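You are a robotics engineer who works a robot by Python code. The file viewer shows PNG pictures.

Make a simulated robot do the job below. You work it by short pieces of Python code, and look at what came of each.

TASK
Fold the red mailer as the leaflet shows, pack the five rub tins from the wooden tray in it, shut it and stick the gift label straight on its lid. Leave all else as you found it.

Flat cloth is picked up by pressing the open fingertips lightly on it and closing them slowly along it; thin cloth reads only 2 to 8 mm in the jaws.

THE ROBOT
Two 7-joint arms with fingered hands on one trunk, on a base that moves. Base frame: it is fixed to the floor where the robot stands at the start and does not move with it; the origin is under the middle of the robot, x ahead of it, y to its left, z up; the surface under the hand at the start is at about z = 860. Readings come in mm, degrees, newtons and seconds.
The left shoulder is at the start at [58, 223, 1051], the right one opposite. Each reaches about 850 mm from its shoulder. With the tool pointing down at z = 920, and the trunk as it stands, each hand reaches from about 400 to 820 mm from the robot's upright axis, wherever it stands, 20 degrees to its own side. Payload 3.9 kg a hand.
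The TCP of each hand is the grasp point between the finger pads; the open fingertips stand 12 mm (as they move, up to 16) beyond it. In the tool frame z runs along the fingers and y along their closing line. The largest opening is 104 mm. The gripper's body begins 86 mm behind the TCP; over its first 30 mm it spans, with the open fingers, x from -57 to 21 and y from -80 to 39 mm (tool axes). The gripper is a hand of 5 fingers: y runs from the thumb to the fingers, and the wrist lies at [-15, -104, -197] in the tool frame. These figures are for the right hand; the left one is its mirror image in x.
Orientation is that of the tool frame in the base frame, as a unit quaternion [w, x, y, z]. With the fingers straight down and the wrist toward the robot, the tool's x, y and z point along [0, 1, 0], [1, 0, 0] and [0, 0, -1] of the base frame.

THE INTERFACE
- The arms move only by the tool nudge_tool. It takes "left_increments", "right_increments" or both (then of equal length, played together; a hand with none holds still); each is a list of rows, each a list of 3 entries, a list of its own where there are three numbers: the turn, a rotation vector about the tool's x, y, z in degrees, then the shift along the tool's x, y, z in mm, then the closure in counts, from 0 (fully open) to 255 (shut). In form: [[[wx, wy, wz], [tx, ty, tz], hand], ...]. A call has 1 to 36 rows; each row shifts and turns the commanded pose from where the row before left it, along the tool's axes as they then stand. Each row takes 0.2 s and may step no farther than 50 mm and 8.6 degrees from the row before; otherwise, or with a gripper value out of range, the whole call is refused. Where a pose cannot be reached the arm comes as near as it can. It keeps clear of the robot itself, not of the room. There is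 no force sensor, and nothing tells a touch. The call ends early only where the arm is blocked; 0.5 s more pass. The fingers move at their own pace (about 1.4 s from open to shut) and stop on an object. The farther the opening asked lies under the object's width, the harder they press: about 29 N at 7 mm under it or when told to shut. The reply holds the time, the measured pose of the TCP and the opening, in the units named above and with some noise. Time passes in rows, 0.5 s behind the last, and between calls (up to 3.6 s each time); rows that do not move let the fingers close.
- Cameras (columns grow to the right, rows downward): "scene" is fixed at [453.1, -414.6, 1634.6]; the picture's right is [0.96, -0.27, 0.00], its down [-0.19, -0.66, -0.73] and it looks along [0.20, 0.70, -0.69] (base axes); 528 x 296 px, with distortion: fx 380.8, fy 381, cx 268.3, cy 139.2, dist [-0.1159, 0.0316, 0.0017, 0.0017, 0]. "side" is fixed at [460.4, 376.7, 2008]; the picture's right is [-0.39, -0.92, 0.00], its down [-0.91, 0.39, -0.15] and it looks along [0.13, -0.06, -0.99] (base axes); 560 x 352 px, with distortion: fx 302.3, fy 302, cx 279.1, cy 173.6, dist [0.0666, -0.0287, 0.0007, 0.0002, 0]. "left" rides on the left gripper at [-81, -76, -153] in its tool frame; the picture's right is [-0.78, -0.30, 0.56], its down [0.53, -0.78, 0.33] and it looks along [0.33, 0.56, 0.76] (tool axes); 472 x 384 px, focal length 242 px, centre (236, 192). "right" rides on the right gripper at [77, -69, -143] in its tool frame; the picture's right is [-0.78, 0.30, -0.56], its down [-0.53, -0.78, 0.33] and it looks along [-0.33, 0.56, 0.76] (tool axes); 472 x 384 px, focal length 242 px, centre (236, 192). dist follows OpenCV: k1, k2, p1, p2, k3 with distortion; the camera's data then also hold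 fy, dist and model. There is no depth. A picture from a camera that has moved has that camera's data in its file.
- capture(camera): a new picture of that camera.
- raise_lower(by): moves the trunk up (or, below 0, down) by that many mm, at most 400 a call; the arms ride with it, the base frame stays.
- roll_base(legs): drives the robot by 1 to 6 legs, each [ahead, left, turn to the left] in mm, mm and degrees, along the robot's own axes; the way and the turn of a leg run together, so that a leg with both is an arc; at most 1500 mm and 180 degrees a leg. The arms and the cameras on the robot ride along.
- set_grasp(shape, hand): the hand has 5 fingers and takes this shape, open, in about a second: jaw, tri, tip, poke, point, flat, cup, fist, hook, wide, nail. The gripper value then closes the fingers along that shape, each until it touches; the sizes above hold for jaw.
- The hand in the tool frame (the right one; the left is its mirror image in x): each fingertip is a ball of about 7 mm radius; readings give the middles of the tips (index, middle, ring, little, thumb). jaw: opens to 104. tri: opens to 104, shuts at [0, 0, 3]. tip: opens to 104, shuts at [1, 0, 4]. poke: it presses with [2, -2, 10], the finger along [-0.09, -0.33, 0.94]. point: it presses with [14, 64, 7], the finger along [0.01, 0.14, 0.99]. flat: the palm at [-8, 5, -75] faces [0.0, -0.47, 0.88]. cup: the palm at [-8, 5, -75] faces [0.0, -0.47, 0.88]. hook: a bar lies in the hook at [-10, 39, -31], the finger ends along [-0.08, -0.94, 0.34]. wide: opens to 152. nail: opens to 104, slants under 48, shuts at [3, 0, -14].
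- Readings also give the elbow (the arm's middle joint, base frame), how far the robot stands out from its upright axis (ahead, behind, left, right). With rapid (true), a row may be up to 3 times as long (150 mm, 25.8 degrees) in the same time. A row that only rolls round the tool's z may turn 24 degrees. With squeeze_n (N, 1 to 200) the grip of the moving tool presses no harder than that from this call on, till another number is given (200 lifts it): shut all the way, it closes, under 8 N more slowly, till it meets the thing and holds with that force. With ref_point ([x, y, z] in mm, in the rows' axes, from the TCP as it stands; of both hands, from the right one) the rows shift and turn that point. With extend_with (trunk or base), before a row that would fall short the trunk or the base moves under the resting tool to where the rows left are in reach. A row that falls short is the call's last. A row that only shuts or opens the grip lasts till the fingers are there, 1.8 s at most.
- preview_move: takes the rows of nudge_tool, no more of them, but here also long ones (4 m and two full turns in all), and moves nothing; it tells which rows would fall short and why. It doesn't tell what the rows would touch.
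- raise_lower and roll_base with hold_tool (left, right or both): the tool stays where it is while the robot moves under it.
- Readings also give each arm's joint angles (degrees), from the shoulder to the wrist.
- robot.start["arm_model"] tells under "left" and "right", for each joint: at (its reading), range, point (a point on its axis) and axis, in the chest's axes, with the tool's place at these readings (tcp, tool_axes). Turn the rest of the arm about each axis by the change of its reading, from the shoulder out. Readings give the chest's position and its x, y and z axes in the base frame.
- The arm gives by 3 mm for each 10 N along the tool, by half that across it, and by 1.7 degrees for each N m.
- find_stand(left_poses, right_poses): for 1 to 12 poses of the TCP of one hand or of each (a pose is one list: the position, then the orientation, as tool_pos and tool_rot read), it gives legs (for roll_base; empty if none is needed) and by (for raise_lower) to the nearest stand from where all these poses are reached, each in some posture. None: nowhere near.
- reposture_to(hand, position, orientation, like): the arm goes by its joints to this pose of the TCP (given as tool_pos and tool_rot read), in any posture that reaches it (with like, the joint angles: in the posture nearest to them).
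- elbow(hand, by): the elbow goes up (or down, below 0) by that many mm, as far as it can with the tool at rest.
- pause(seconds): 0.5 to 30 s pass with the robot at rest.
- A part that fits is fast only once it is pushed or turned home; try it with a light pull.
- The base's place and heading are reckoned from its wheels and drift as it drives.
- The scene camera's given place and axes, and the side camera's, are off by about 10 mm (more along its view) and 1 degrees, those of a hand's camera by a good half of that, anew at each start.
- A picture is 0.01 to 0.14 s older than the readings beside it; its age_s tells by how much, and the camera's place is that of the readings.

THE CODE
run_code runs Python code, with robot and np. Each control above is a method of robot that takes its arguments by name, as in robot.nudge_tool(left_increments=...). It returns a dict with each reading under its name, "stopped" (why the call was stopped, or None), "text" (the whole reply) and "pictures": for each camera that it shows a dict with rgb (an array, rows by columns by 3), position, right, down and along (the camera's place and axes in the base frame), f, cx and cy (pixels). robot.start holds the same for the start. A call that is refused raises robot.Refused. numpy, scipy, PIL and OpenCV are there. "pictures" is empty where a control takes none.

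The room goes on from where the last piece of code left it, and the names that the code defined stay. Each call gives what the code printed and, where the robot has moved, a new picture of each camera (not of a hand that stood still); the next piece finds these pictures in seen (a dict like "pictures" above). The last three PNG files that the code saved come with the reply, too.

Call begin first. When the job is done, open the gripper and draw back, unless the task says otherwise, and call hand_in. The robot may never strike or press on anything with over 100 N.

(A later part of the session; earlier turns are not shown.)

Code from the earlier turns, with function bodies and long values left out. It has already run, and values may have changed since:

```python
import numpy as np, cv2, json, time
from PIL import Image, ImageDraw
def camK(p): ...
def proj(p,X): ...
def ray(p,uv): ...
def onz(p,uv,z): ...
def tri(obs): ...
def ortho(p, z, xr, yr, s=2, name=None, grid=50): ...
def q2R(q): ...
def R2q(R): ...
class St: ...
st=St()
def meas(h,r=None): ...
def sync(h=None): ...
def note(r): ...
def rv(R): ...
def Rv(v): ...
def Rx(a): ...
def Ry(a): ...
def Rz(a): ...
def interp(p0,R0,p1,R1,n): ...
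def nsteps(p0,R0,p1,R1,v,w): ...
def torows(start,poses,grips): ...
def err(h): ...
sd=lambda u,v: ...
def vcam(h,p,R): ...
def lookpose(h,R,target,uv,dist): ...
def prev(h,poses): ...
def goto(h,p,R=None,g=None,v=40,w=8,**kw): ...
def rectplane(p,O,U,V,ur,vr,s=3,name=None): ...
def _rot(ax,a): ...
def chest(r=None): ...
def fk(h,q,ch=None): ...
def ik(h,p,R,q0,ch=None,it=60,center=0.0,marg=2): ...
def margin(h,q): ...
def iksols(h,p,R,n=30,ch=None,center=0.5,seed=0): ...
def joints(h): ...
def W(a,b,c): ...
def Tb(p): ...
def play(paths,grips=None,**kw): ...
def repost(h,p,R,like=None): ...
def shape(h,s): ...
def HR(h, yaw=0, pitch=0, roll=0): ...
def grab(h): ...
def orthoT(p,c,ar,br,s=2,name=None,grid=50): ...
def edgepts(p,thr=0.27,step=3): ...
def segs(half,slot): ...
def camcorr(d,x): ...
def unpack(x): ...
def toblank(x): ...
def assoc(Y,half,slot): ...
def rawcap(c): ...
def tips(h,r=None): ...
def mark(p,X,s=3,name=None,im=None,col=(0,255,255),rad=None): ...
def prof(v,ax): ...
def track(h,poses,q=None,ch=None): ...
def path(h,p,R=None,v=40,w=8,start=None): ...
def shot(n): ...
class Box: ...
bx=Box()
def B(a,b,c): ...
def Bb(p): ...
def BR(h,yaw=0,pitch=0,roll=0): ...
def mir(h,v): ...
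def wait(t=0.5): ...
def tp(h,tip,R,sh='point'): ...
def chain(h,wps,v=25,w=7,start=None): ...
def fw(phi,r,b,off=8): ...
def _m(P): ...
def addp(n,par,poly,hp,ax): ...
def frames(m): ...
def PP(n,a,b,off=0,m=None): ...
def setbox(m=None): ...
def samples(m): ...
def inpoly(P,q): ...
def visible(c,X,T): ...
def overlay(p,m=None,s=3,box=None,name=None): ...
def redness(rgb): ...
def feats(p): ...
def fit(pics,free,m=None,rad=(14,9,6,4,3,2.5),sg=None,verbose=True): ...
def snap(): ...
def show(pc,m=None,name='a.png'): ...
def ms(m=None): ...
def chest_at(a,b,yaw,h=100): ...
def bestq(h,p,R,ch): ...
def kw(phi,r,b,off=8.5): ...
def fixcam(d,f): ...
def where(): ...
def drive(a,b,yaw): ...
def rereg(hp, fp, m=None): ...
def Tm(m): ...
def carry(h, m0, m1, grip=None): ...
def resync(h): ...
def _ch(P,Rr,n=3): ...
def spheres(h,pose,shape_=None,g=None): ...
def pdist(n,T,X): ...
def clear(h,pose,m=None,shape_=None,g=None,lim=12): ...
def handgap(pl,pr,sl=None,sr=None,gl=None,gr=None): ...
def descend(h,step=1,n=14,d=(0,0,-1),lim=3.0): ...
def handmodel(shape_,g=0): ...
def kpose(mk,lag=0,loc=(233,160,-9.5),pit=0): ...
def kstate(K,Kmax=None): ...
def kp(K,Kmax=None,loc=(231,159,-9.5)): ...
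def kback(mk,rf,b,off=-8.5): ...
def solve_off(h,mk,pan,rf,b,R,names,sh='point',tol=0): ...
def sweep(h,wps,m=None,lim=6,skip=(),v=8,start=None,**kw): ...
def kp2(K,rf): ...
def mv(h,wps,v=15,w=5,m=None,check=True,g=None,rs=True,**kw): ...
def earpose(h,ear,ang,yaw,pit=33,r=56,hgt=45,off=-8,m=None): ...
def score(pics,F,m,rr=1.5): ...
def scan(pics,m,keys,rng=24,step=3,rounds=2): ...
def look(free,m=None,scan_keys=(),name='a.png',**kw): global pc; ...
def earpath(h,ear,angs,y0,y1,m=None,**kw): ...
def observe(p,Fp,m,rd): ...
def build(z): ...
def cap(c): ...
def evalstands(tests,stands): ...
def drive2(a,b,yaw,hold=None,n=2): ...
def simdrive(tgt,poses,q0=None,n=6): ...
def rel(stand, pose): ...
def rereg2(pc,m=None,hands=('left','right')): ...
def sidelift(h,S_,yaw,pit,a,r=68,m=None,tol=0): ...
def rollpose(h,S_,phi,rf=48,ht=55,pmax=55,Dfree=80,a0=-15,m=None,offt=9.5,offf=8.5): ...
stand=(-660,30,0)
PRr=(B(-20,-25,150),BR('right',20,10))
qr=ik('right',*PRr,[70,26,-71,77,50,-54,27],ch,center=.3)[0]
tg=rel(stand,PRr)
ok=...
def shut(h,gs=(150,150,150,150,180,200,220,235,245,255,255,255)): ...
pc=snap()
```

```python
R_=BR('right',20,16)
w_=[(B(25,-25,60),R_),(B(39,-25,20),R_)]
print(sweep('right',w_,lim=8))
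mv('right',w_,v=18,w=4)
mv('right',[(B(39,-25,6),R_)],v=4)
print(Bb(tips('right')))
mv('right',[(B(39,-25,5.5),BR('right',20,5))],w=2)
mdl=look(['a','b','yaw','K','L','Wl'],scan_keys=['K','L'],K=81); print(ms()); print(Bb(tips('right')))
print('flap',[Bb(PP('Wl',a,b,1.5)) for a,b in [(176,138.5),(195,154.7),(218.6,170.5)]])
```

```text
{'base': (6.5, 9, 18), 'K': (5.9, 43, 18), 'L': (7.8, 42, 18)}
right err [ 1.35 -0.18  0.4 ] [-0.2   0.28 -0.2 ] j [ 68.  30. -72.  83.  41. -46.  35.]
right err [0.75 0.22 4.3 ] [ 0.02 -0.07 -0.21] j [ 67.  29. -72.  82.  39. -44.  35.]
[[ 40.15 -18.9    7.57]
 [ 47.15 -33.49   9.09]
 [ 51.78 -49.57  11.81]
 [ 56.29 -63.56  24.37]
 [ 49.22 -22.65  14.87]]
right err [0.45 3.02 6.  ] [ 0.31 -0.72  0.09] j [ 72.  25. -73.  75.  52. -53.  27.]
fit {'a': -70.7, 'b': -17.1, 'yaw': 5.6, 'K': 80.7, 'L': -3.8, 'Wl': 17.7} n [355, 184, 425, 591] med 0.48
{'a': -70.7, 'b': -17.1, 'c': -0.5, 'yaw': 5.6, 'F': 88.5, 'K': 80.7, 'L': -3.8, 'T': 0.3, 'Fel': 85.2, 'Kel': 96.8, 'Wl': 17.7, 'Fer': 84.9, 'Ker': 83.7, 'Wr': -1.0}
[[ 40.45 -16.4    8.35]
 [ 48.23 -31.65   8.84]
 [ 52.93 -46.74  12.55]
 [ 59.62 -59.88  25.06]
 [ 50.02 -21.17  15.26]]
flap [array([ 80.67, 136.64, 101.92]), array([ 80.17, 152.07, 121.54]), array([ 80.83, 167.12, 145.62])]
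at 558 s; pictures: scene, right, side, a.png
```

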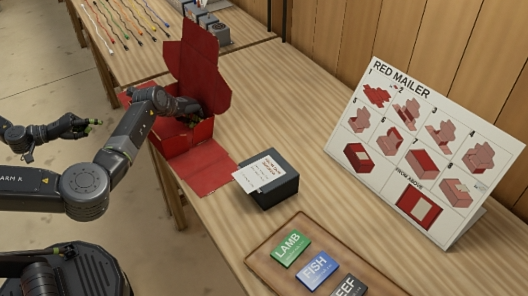

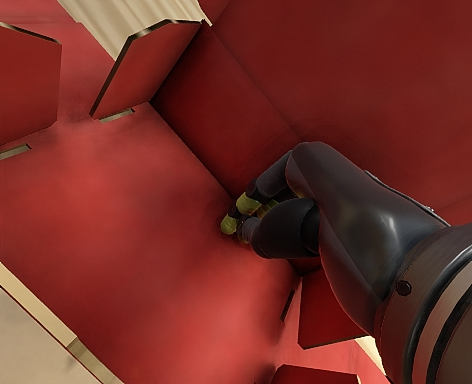

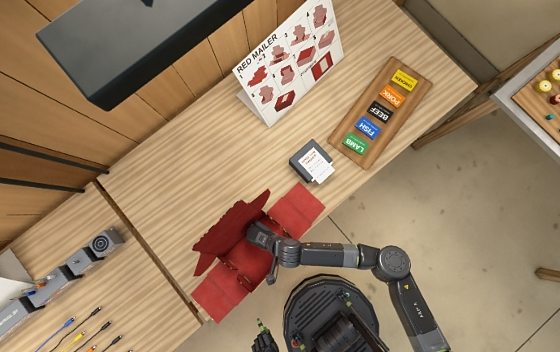

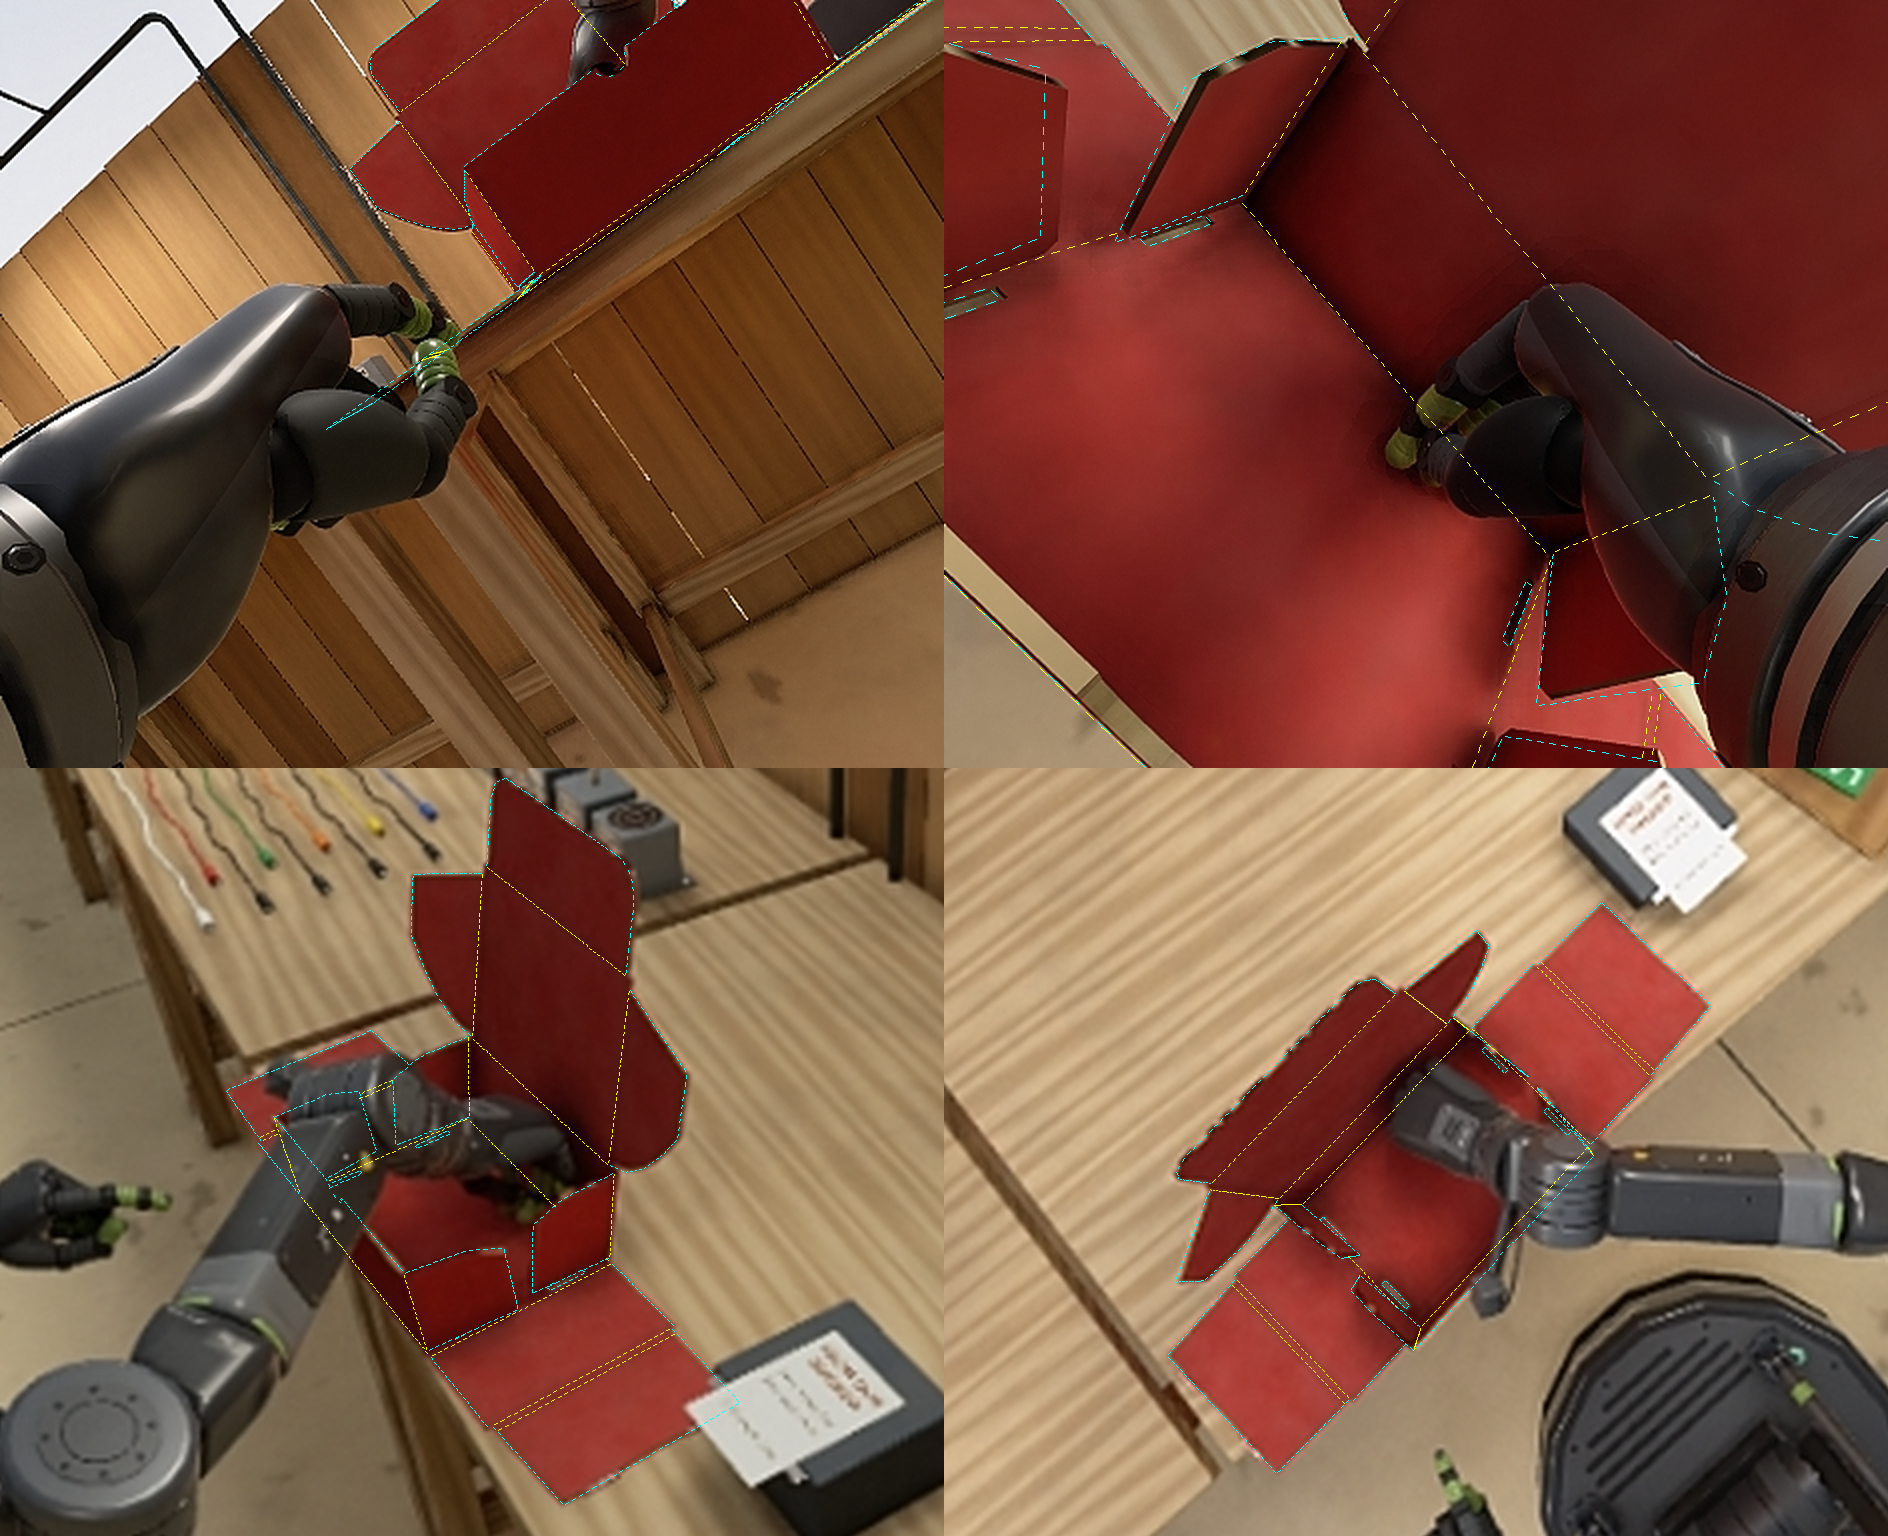

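```python
setbox()
R_=BR('left',15,50)
mv('left',[tp('left',B(-100,178,-22),R_)],v=15)
pc=snap()
def orthoB(p,c,ar,br,s=3,grid=25):
    aa=np.arange(ar[1],ar[0],-1/s); bb=np.arange(br[1],br[0],-1/s)
    A_,B_=np.meshgrid(aa,bb,indexing='ij'); X=np.stack([A_,B_,np.full_like(A_,c)],-1)@bx.R.T+bx.o
    uv=np.nan_to_num(proj(p,X),nan=-100).astype(np.float32)
    im=Image.fromarray(cv2.remap(np.asarray(p['rgb']).astype(np.uint8),uv[...,0],uv[...,1],cv2.INTER_CUBIC)); dr=ImageDraw.Draw(im)
    for x in range(int(np.ceil(ar[0]/grid))*grid,int(ar[1])+1,grid):
        for y in range(int(np.ceil(br[0]/grid))*grid,int(br[1])+1,grid):
            u=(br[1]-y)*s;v=(ar[1]-x)*s; dr.line([u-3,v,u+3,v],fill=(0,255,255));dr.line([u,v-3,u,v+3],fill=(0,255,255))
        dr.text((2,(ar[1]-x)*s-5),str(x),fill=(0,0,255))
    for y in range(int(np.ceil(br[0]/grid))*grid,int(br[1])+1,grid): dr.text(((br[1]-y)*s-8,2),str(y),fill=(0,0,255))
    return im
orthoB(pc['side'],-2,(-150,100),(-350,400),2).save('a.png')
X=np.array([W(-138,b,c) for b in range(-100,280,20) for c in (0,-30)])
mark(pc['left'],X,3,'b.png')
```

```text
left err [-0.88  0.25  0.56] [ 0.02  0.11 -0.4 ] j [  4.  41. -50. 114. -68. -44.  98.]
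at 560 s; pictures: scene, left, side, a.png, b.png
```

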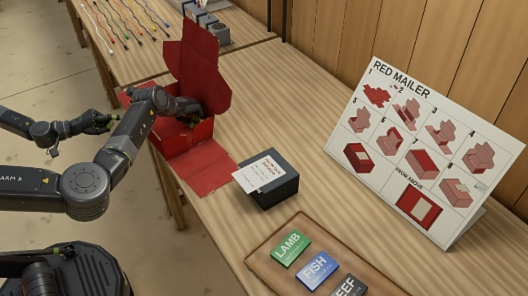

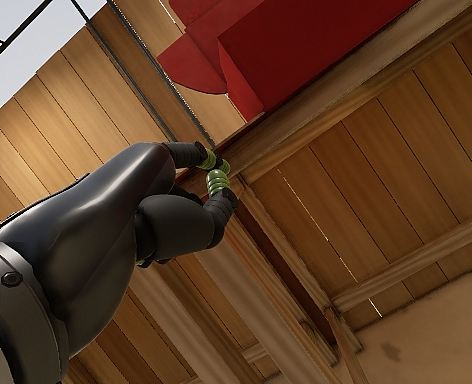

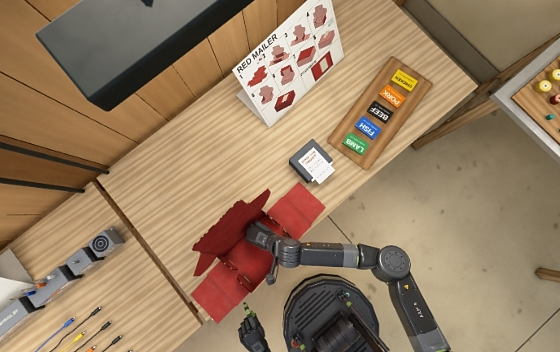

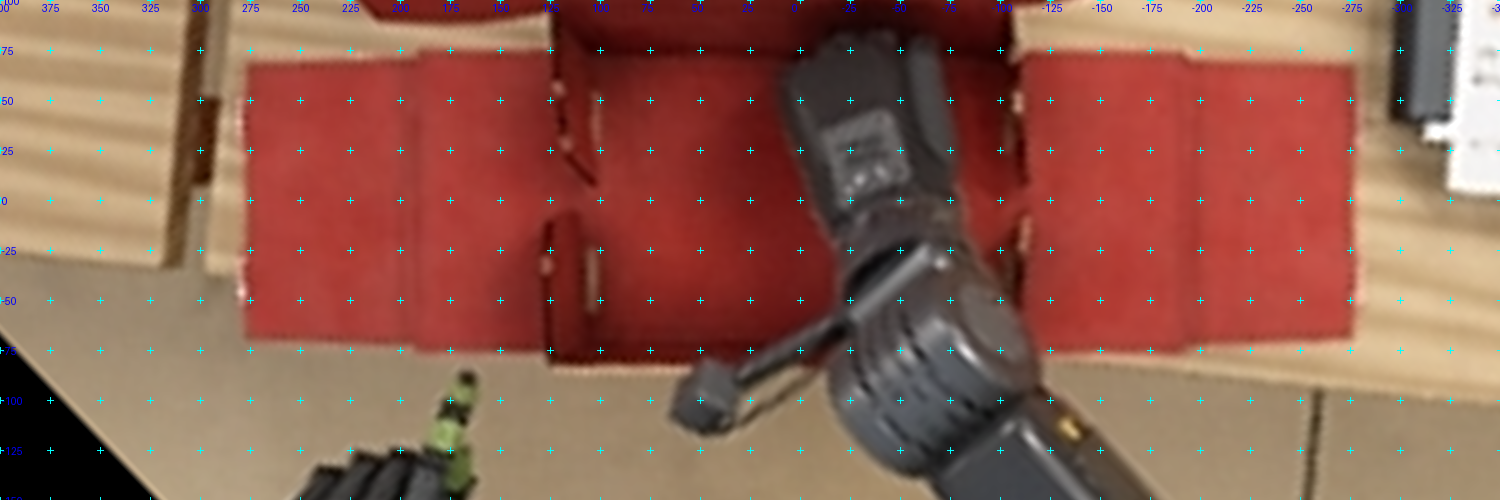

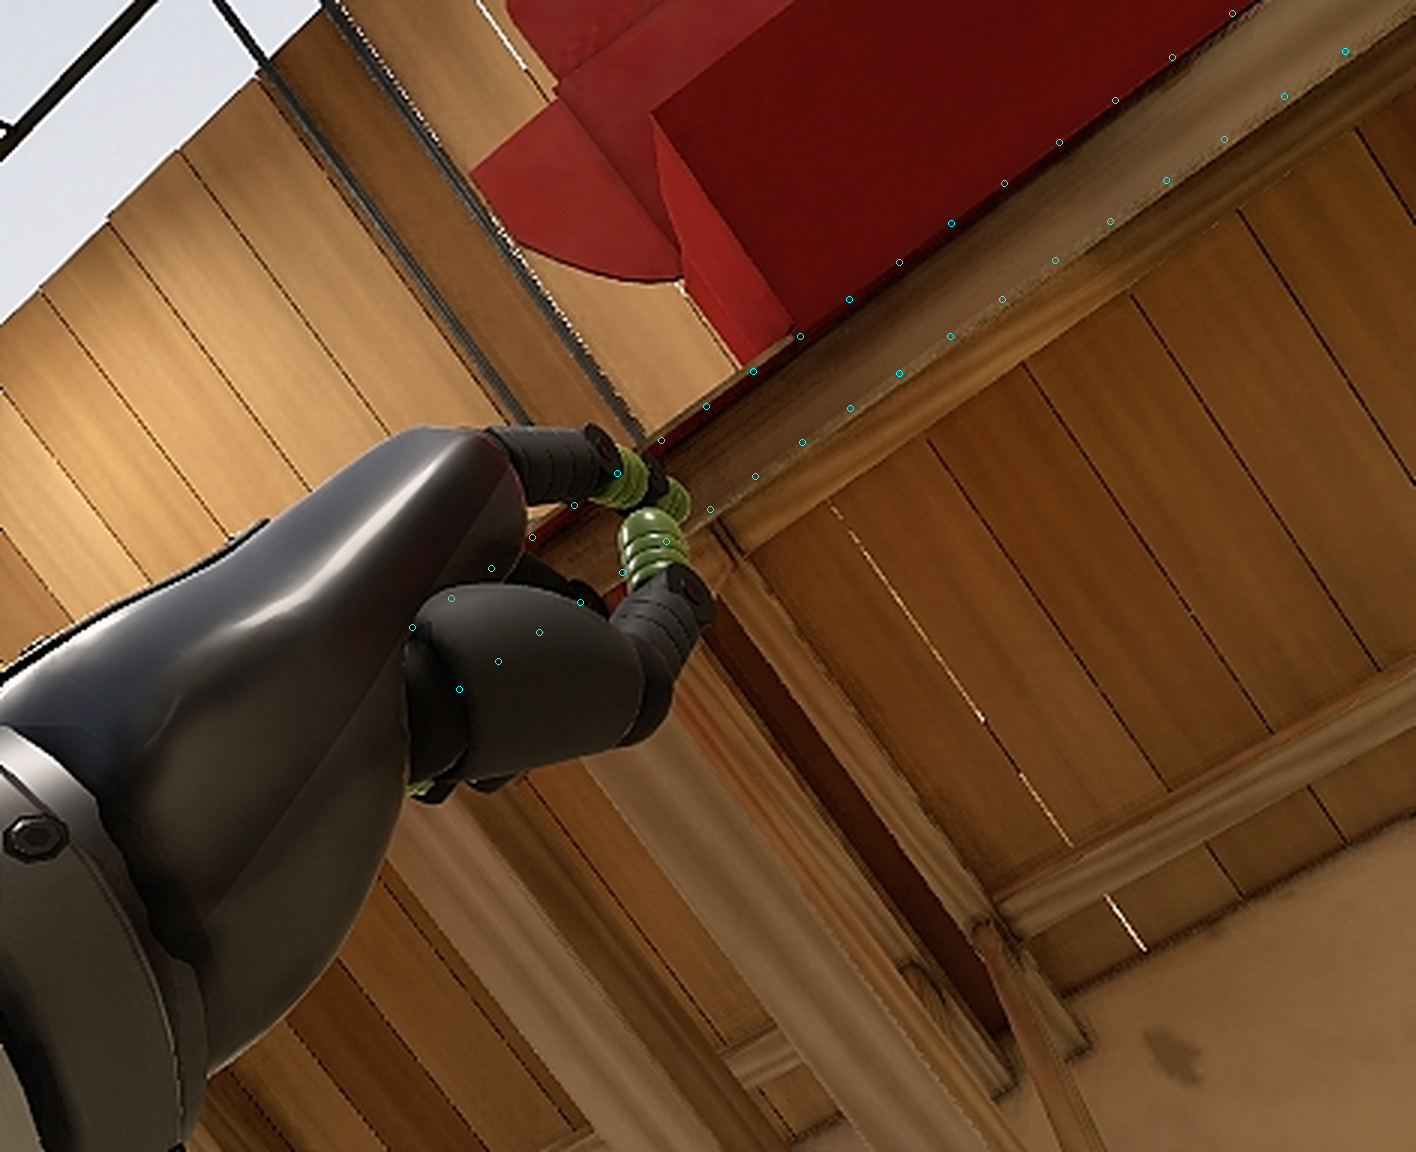

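```python
mP=dict(mdl)
planA=[(0,15,50,-64),(5,15,50,-64),(10,15,50,-63),(20,20,48,-61),(30,25,46,-57),(38,30,44,-53),(45,35,42,-50),(53,40,40,-47),(60,45,38,-45),(68,48,36,-42),(75,50,35,-40),(83,53,34,-38),(88,55,33,-38)]
seqA=[sidelift('left',*x,m=mP,r=66)[0] for x in planA]
mv('left',[tp('left',B(-64,176,-24),BR('left',15,50))],v=8)
mv('left',seqA[:7],v=6,w=3)
mdl=look(['a','b','yaw','Sl','Il'],scan_keys=['Sl'],Sl=45); print(ms(),Bb(tips('left'))[0],err('right'))
```

```text
left err [ 0.24 -0.2   1.26] [ 0.02  0.11 -0.4 ] j [  9.  39. -50. 109. -65. -41.  98.]
left err [ 0.11 -0.49  0.06] [-0.2   0.13 -0.11] j [ 30.  56. -57. 115. -27. -22.  83.]
fit {'a': -70.4, 'b': -17.0, 'yaw': 5.1, 'Sl': 48.2, 'Il': -3.6} n [263, 191, 453, 567] med 0.49
{'a': -70.4, 'b': -17.0, 'c': -0.5, 'yaw': 5.1, 'F': 88.5, 'K': 80.7, 'L': -3.8, 'T': 0.3, 'Fel': 85.2, 'Kel': 96.8, 'Sl': 48.2, 'Il': -3.6, 'Wl': 17.7, 'Fer': 84.9, 'Ker': 83.7, 'Wr': -1.0} [-50.44 164.77  36.92] (array([1.85, 3.52, 7.1 ]), array([ 0.41, -0.76, -0.02]))
at 566 s; pictures: scene, left, side, a.png
```

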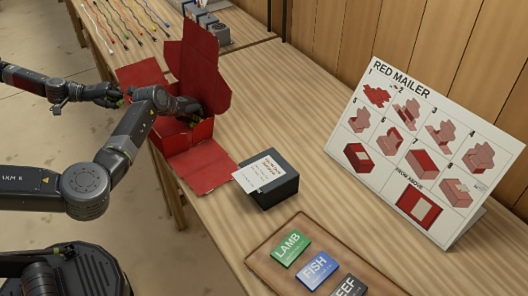

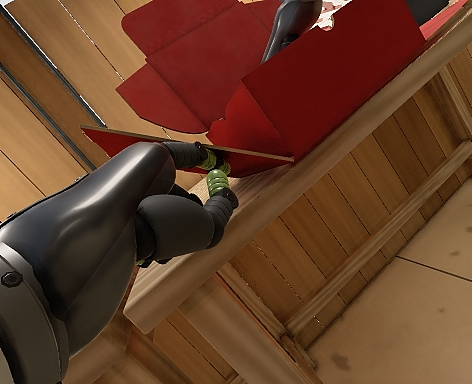

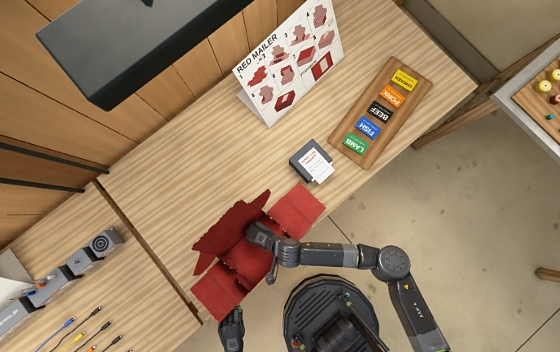

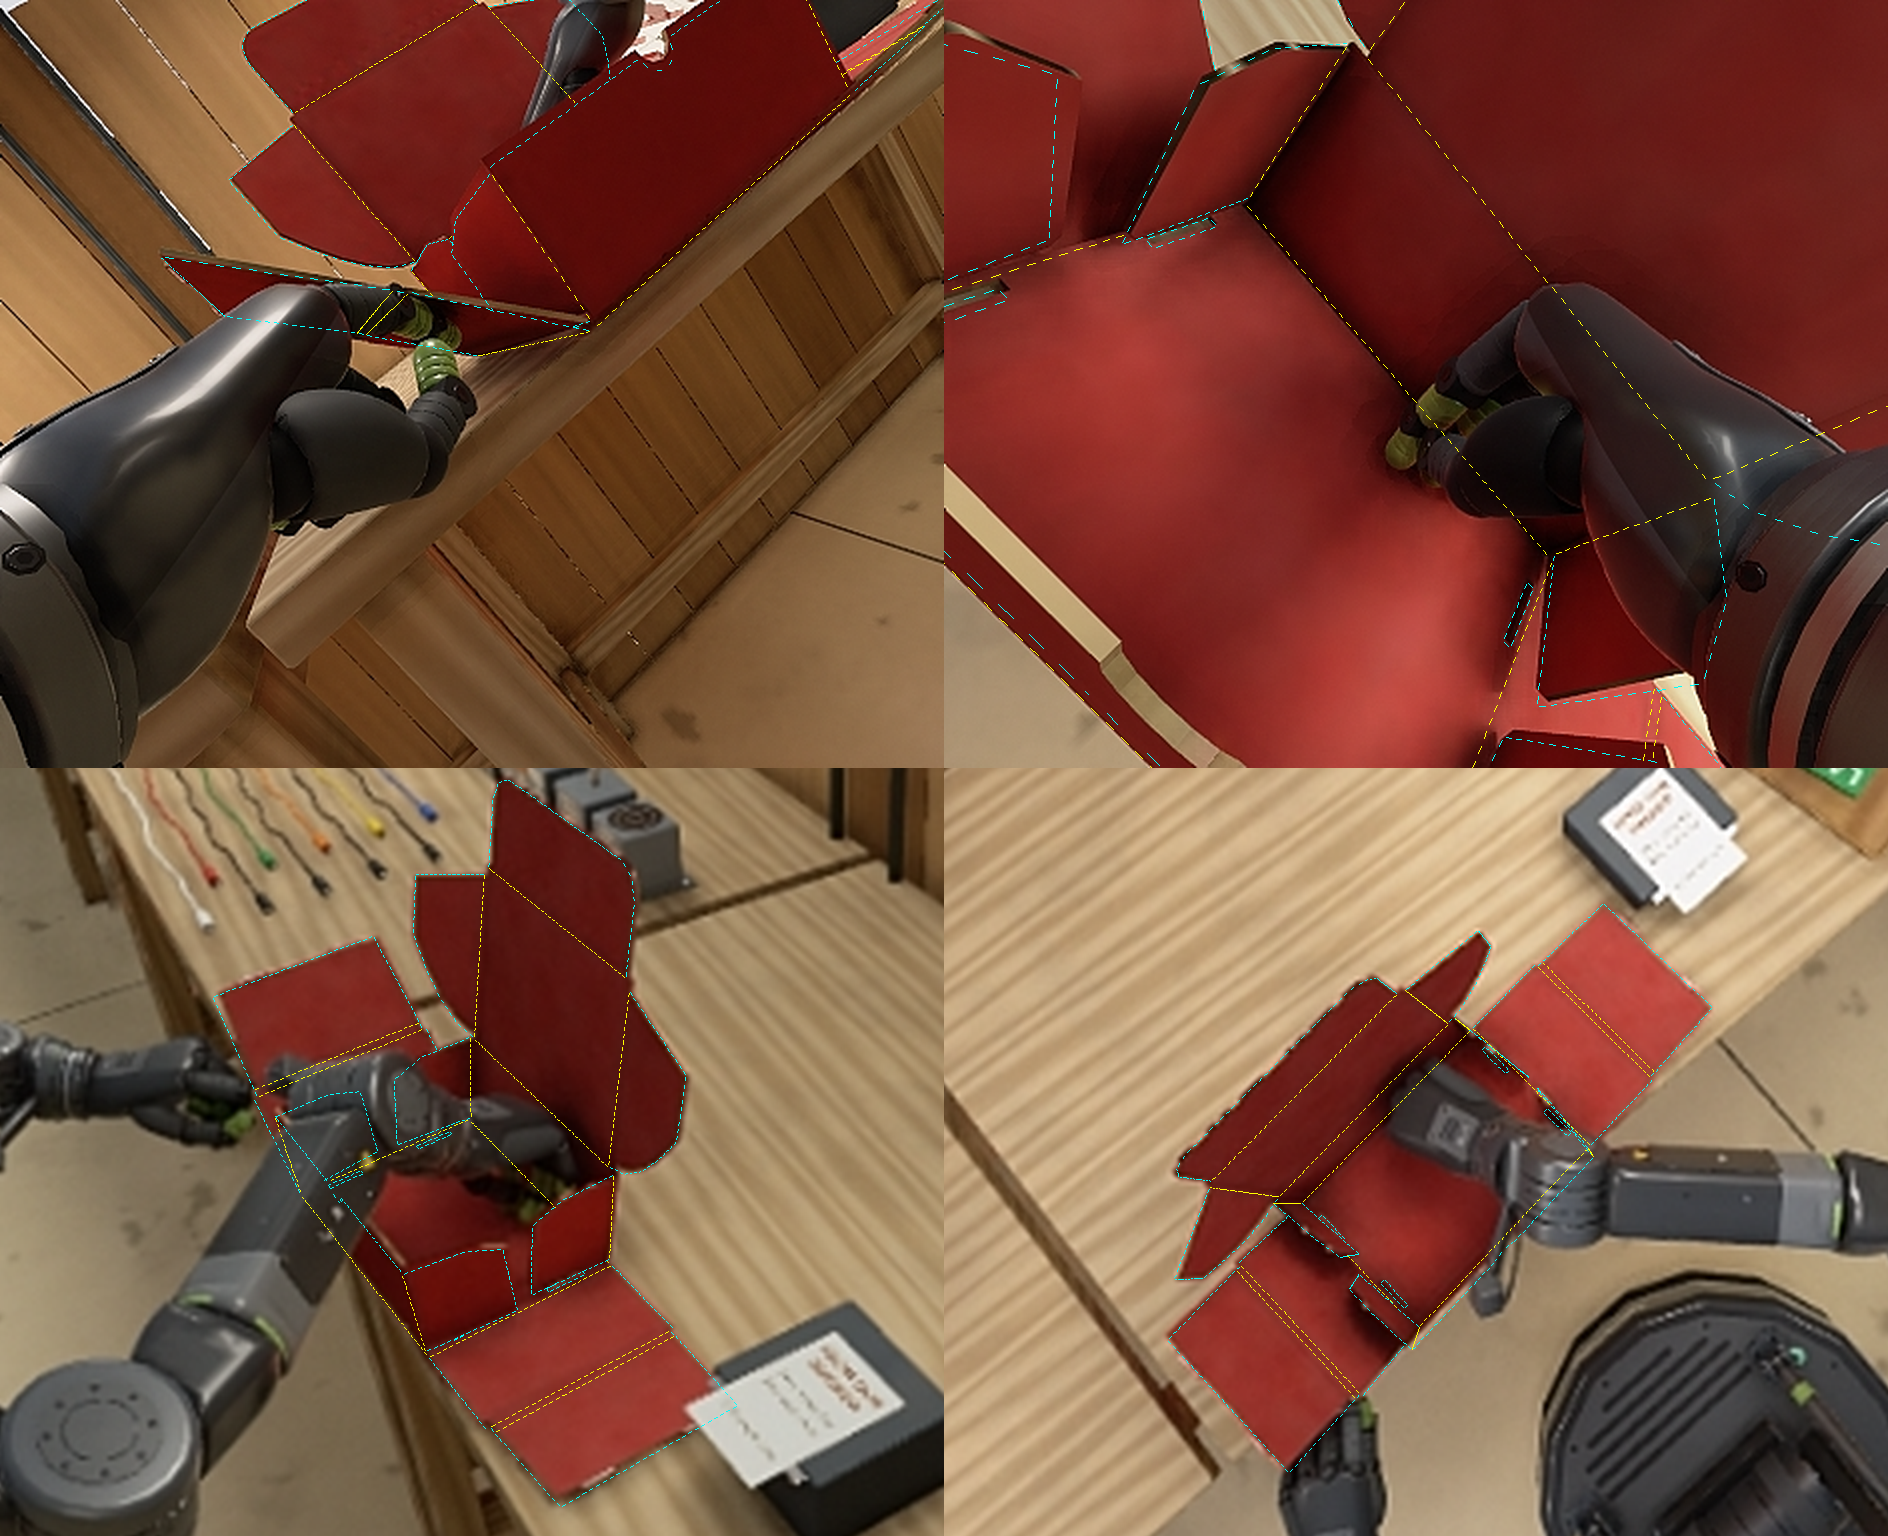

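```python
planA=[(50,42,40,-45),(56,50,38,-38),(62,56,36,-32),(68,62,35,-27),(74,66,34,-23),(80,70,33,-20),(85,70,33,-20),(88,70,33,-20)]
seqA=[sidelift('left',*x,m=mP,r=66) for x in planA]
for x,(po,off,c) in zip(planA,seqA): print(x,off,c)
seqA=[s[0] for s in seqA]
mv('left',seqA,v=6,w=3)
mdl=look(['a','b','yaw','Sl','Il'],scan_keys=['Sl'],Sl=86,Il=0); print(ms(),Bb(tips('left'))[0],err('right'))
```

```text
(50, 42, 40, -45) -9.5 {'Sl': (-0.3, 6), 'Rl': (-0.1, 6), 'Il': (1.0, 5)}
(56, 50, 38, -38) -8.0 {'Sl': (-0.4, 9), 'Rl': (0.3, 6), 'Il': (2.5, 6)}
(62, 56, 36, -32) -8.0 {'Sl': (-0.4, 9), 'Rl': (2.1, 6), 'Il': (3.8, 6)}
(68, 62, 35, -27) -8.0 {'Sl': (-0.4, 9), 'Rl': (3.9, 7), 'Il': (5.6, 6)}
(74, 66, 34, -23) -8.0 {'Sl': (-0.4, 9), 'Rl': (5.0, 7), 'Il': (7.3, 6)}
(80, 70, 33, -20) -8.0 {'Fel': (9.1, 9), 'Sl': (-0.4, 9), 'Rl': (6.2, 7), 'Il': (9.0, 6)}
(85, 70, 33, -20) -8.0 {'Fel': (3.5, 9), 'Sl': (-0.4, 9), 'Rl': (7.1, 7)}
(88, 70, 33, -20) -8.0 {'Fel': (0.1, 9), 'Sl': (-0.4, 9), 'Rl': (7.7, 8)}
left err [-0.36  3.74  1.13] [-0.28  0.08 -0.05] j [ 80.  50. -99.  85. -13.  26.  87.]
fit {'a': -70.8, 'b': -18.0, 'yaw': 5.2, 'Sl': 99.3, 'Il': -16.9} n [240, 168, 440, 519] med 0.47
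{'a': -70.8, 'b': -18.0, 'c': -0.5, 'yaw': 5.2, 'F': 88.5, 'K': 80.7, 'L': -3.8, 'T': 0.3, 'Fel': 85.2, 'Kel': 96.8, 'Sl': 99.3, 'Il': -16.9, 'Wl': 17.7, 'Fer': 84.9, 'Ker': 83.7, 'Wr': -1.0} [-19.35 125.79  63.5 ] (array([2.05, 2.12, 5.9 ]), array([ 0.2 , -0.68,  0.08]))
at 570 s; pictures: scene, left, side, a.png
```

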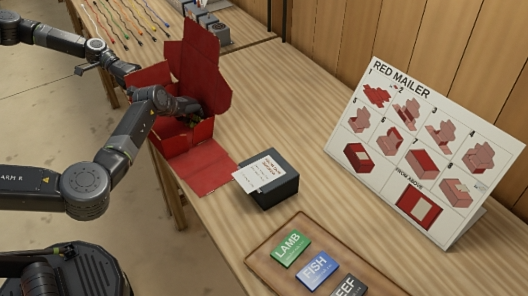

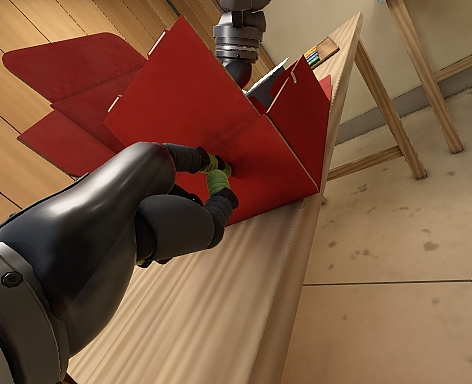

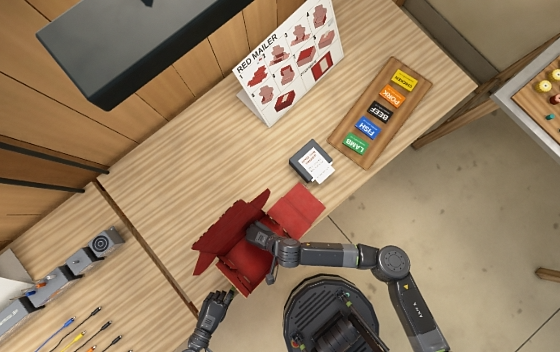

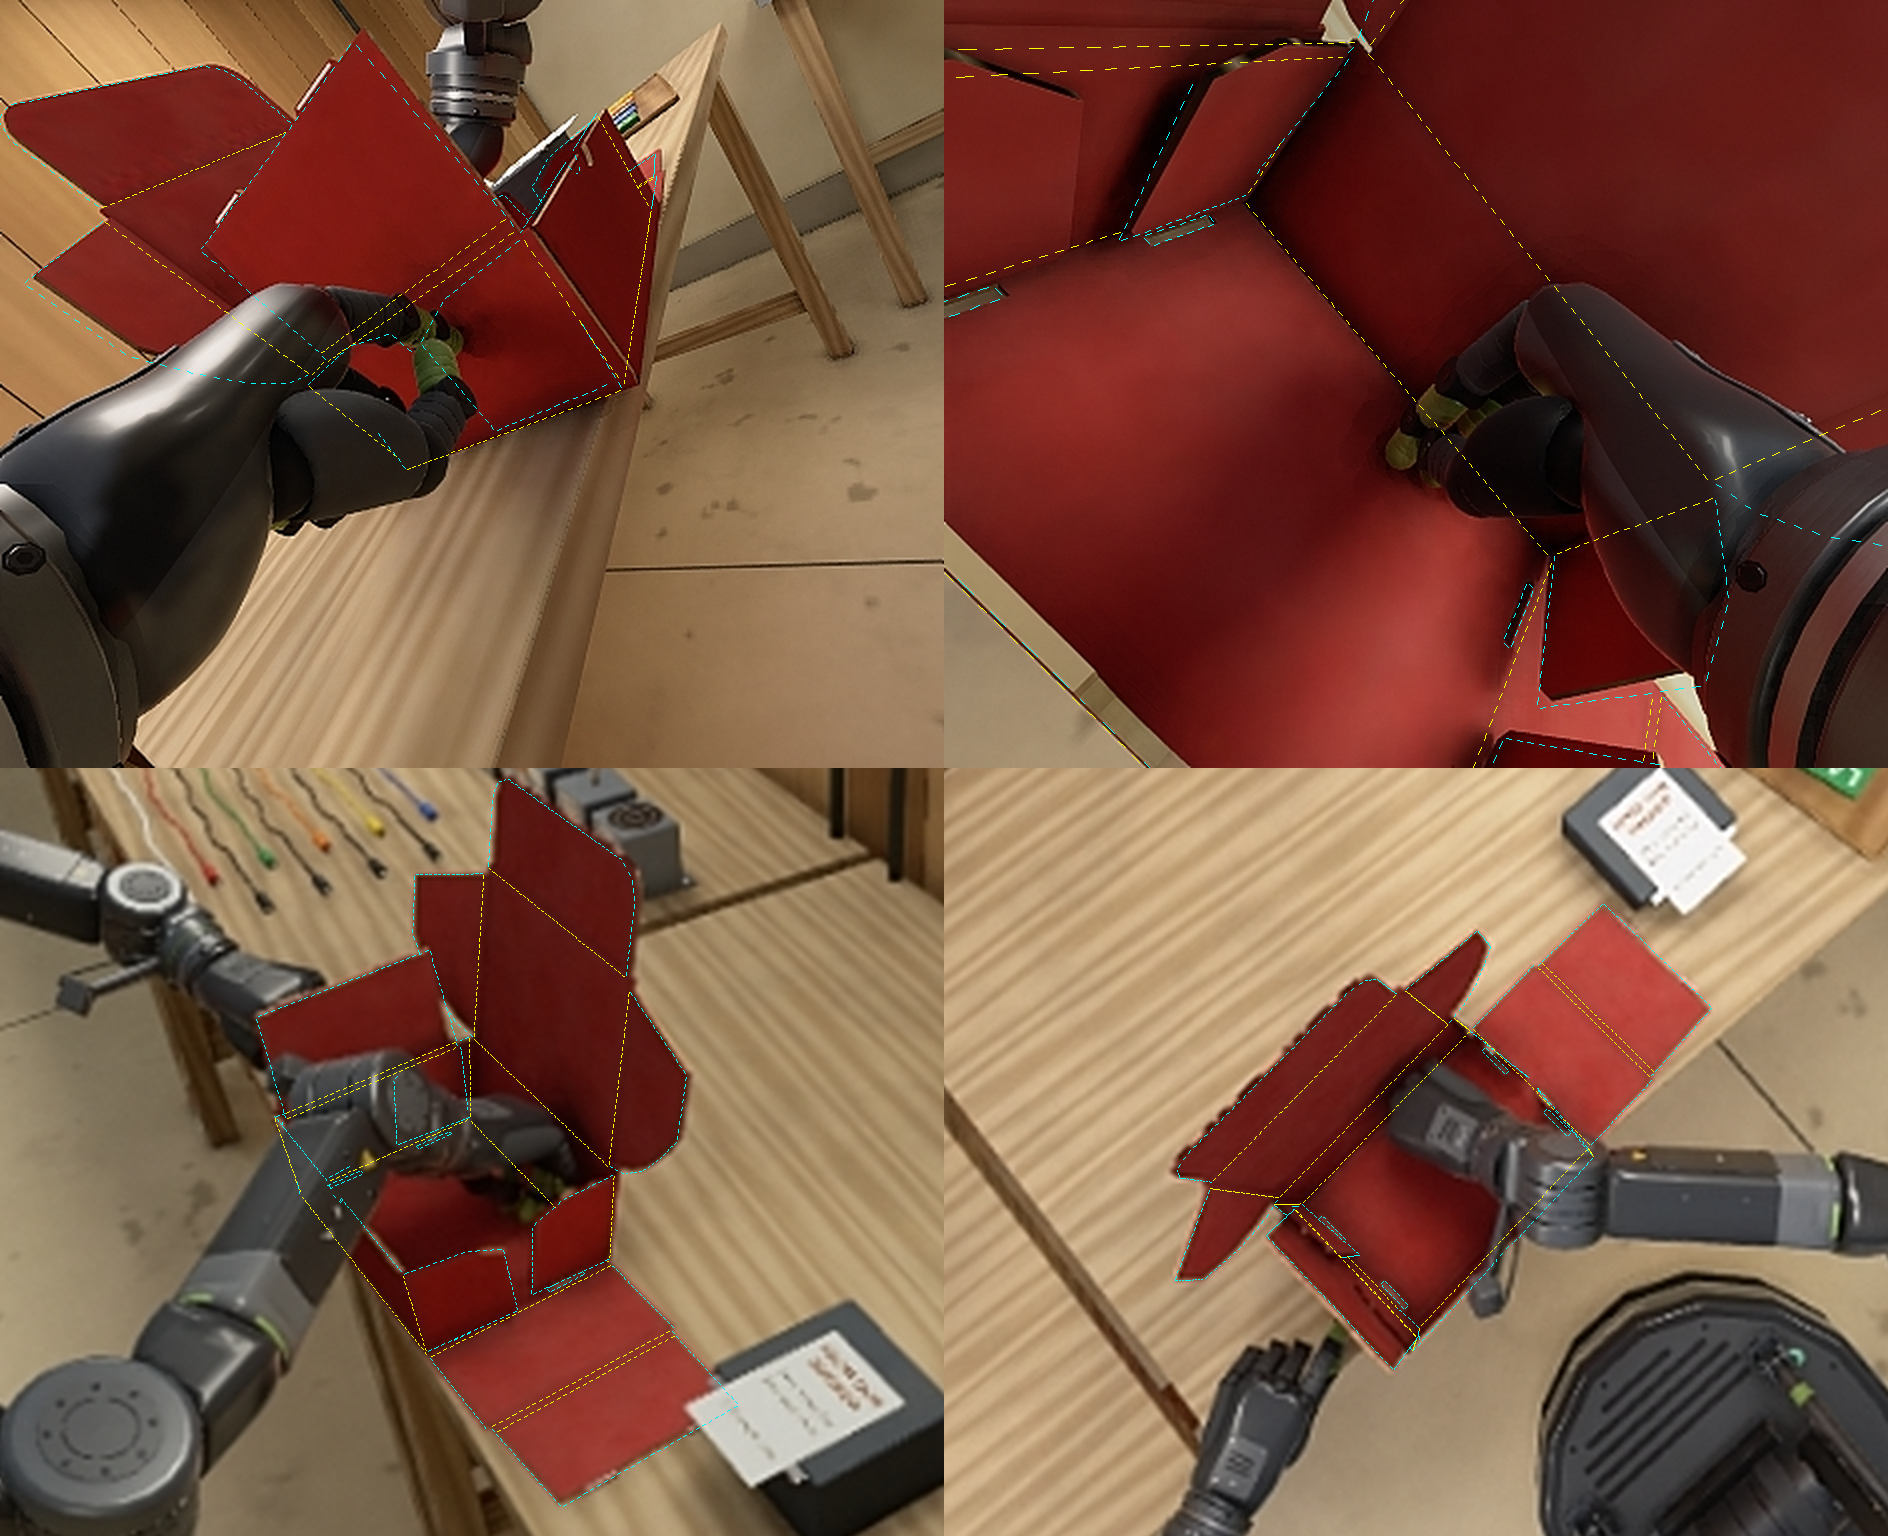

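```python
m0=dict(mdl,Sl=90,Il=0,Rl=0)
for ks in [['left'],['right'],['scene','side']]:
    m_=fit([pc[k] for k in ks],['a','b','c','yaw','Sl'],m0)
m1=fit([pc['left']],['a','b','c','yaw','Sl'],m0)
overlay(pc['left'],m1,3,name='a.png')
print(st.last['left_fingertips'],Bb(st.cmd['left'][0]),Bb(meas('left')[0]))
```

```text
fit {'a': -77.0, 'b': -19.7, 'c': -2.4, 'yaw': 5.4, 'Sl': 90.4} n [350] med 0.49
fit {'a': -67.8, 'b': -18.8, 'c': -3.0, 'yaw': 5.7, 'Sl': 89.4} n [207] med 0.71
fit {'a': -69.9, 'b': -17.0, 'c': -0.9, 'yaw': 5.1, 'Sl': 91.8} n [440, 545] med 0.26
fit {'a': -77.0, 'b': -19.7, 'c': -2.4, 'yaw': 5.4, 'Sl': 90.4} n [350] med 0.49
[[-13.9, 59.8, 1.5], [10.0, -6.9, -57.6], [24.5, -9.5, -62.8], [37.3, -9.2, -67.1], [-18.0, 31.5, -26.8]] [-24.92 174.74  30.87] [-23.77 178.32  32.  ]
at 570 s; pictures: a.png
```

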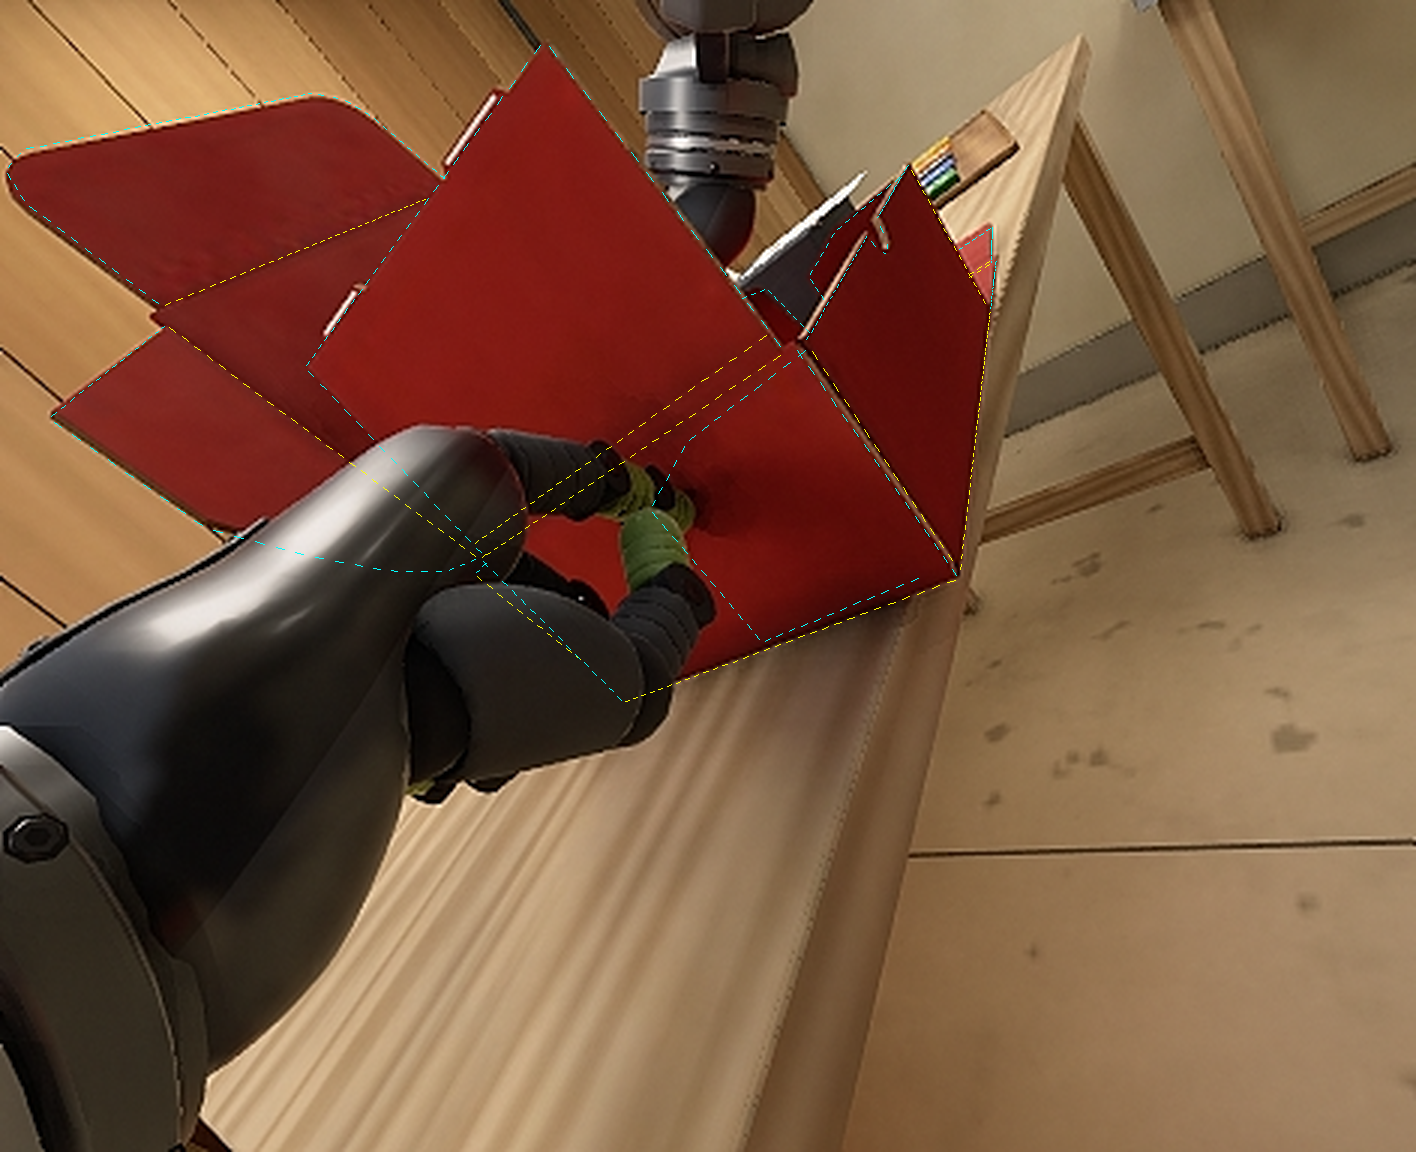

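```python
mdl.update(Sl=90,Il=0,Rl=0,a=-70.3,b=-18,yaw=5.3); setbox()
d=bx.R@np.array([0,1.,0])
for i in range(6):
    p,R=st.cmd['left']; play({'left':[(p+d*2.5,R)]*2})
    q_=[cap('right'),cap('scene'),cap('side')]; m_=fit(q_,['Sl'],dict(mdl,Sl=89-i*1.2),rad=(6,4,3,2.5),verbose=False)
    print(i,'err',err('left')[0]@bx.R,'tip',Bb(tips('left'))[0],st.last['left_fingertips'][0],'S',round(m_['Sl'],1))
pc=snap(); im=mark(pc['left'],tips('left')[[0,4]],3,'a.png')
```

```text
0 err [-0.7   1.64 -0.57] tip [-21.62 124.9   63.69] [-14.2, 62.8, 0.9] S 91.6
1 err [1.44 0.09 1.33] tip [-19.52 125.31  70.34] [-14.4, 65.8, -2.8] S 91.4
2 err [ 0.56 -0.63 -0.77] tip [-20.39 129.16  62.79] [-13.7, 61.2, 0.7] S 87.3
3 err [-0.49  1.33 -0.67] tip [-21.61 133.56  62.82] [-13.7, 61.2, 0.7] S 84.2
4 err [ 0.3   1.21 -0.07] tip [-20.28 135.32  64.63] [-13.4, 62.5, 0.1] S 83.7
5 err [ 1.06 -0.53  0.63] tip [-19.52 136.09  65.33] [-13.4, 62.5, 0.1] S 82.0
at 575 s; pictures: scene, left, side, a.png
```

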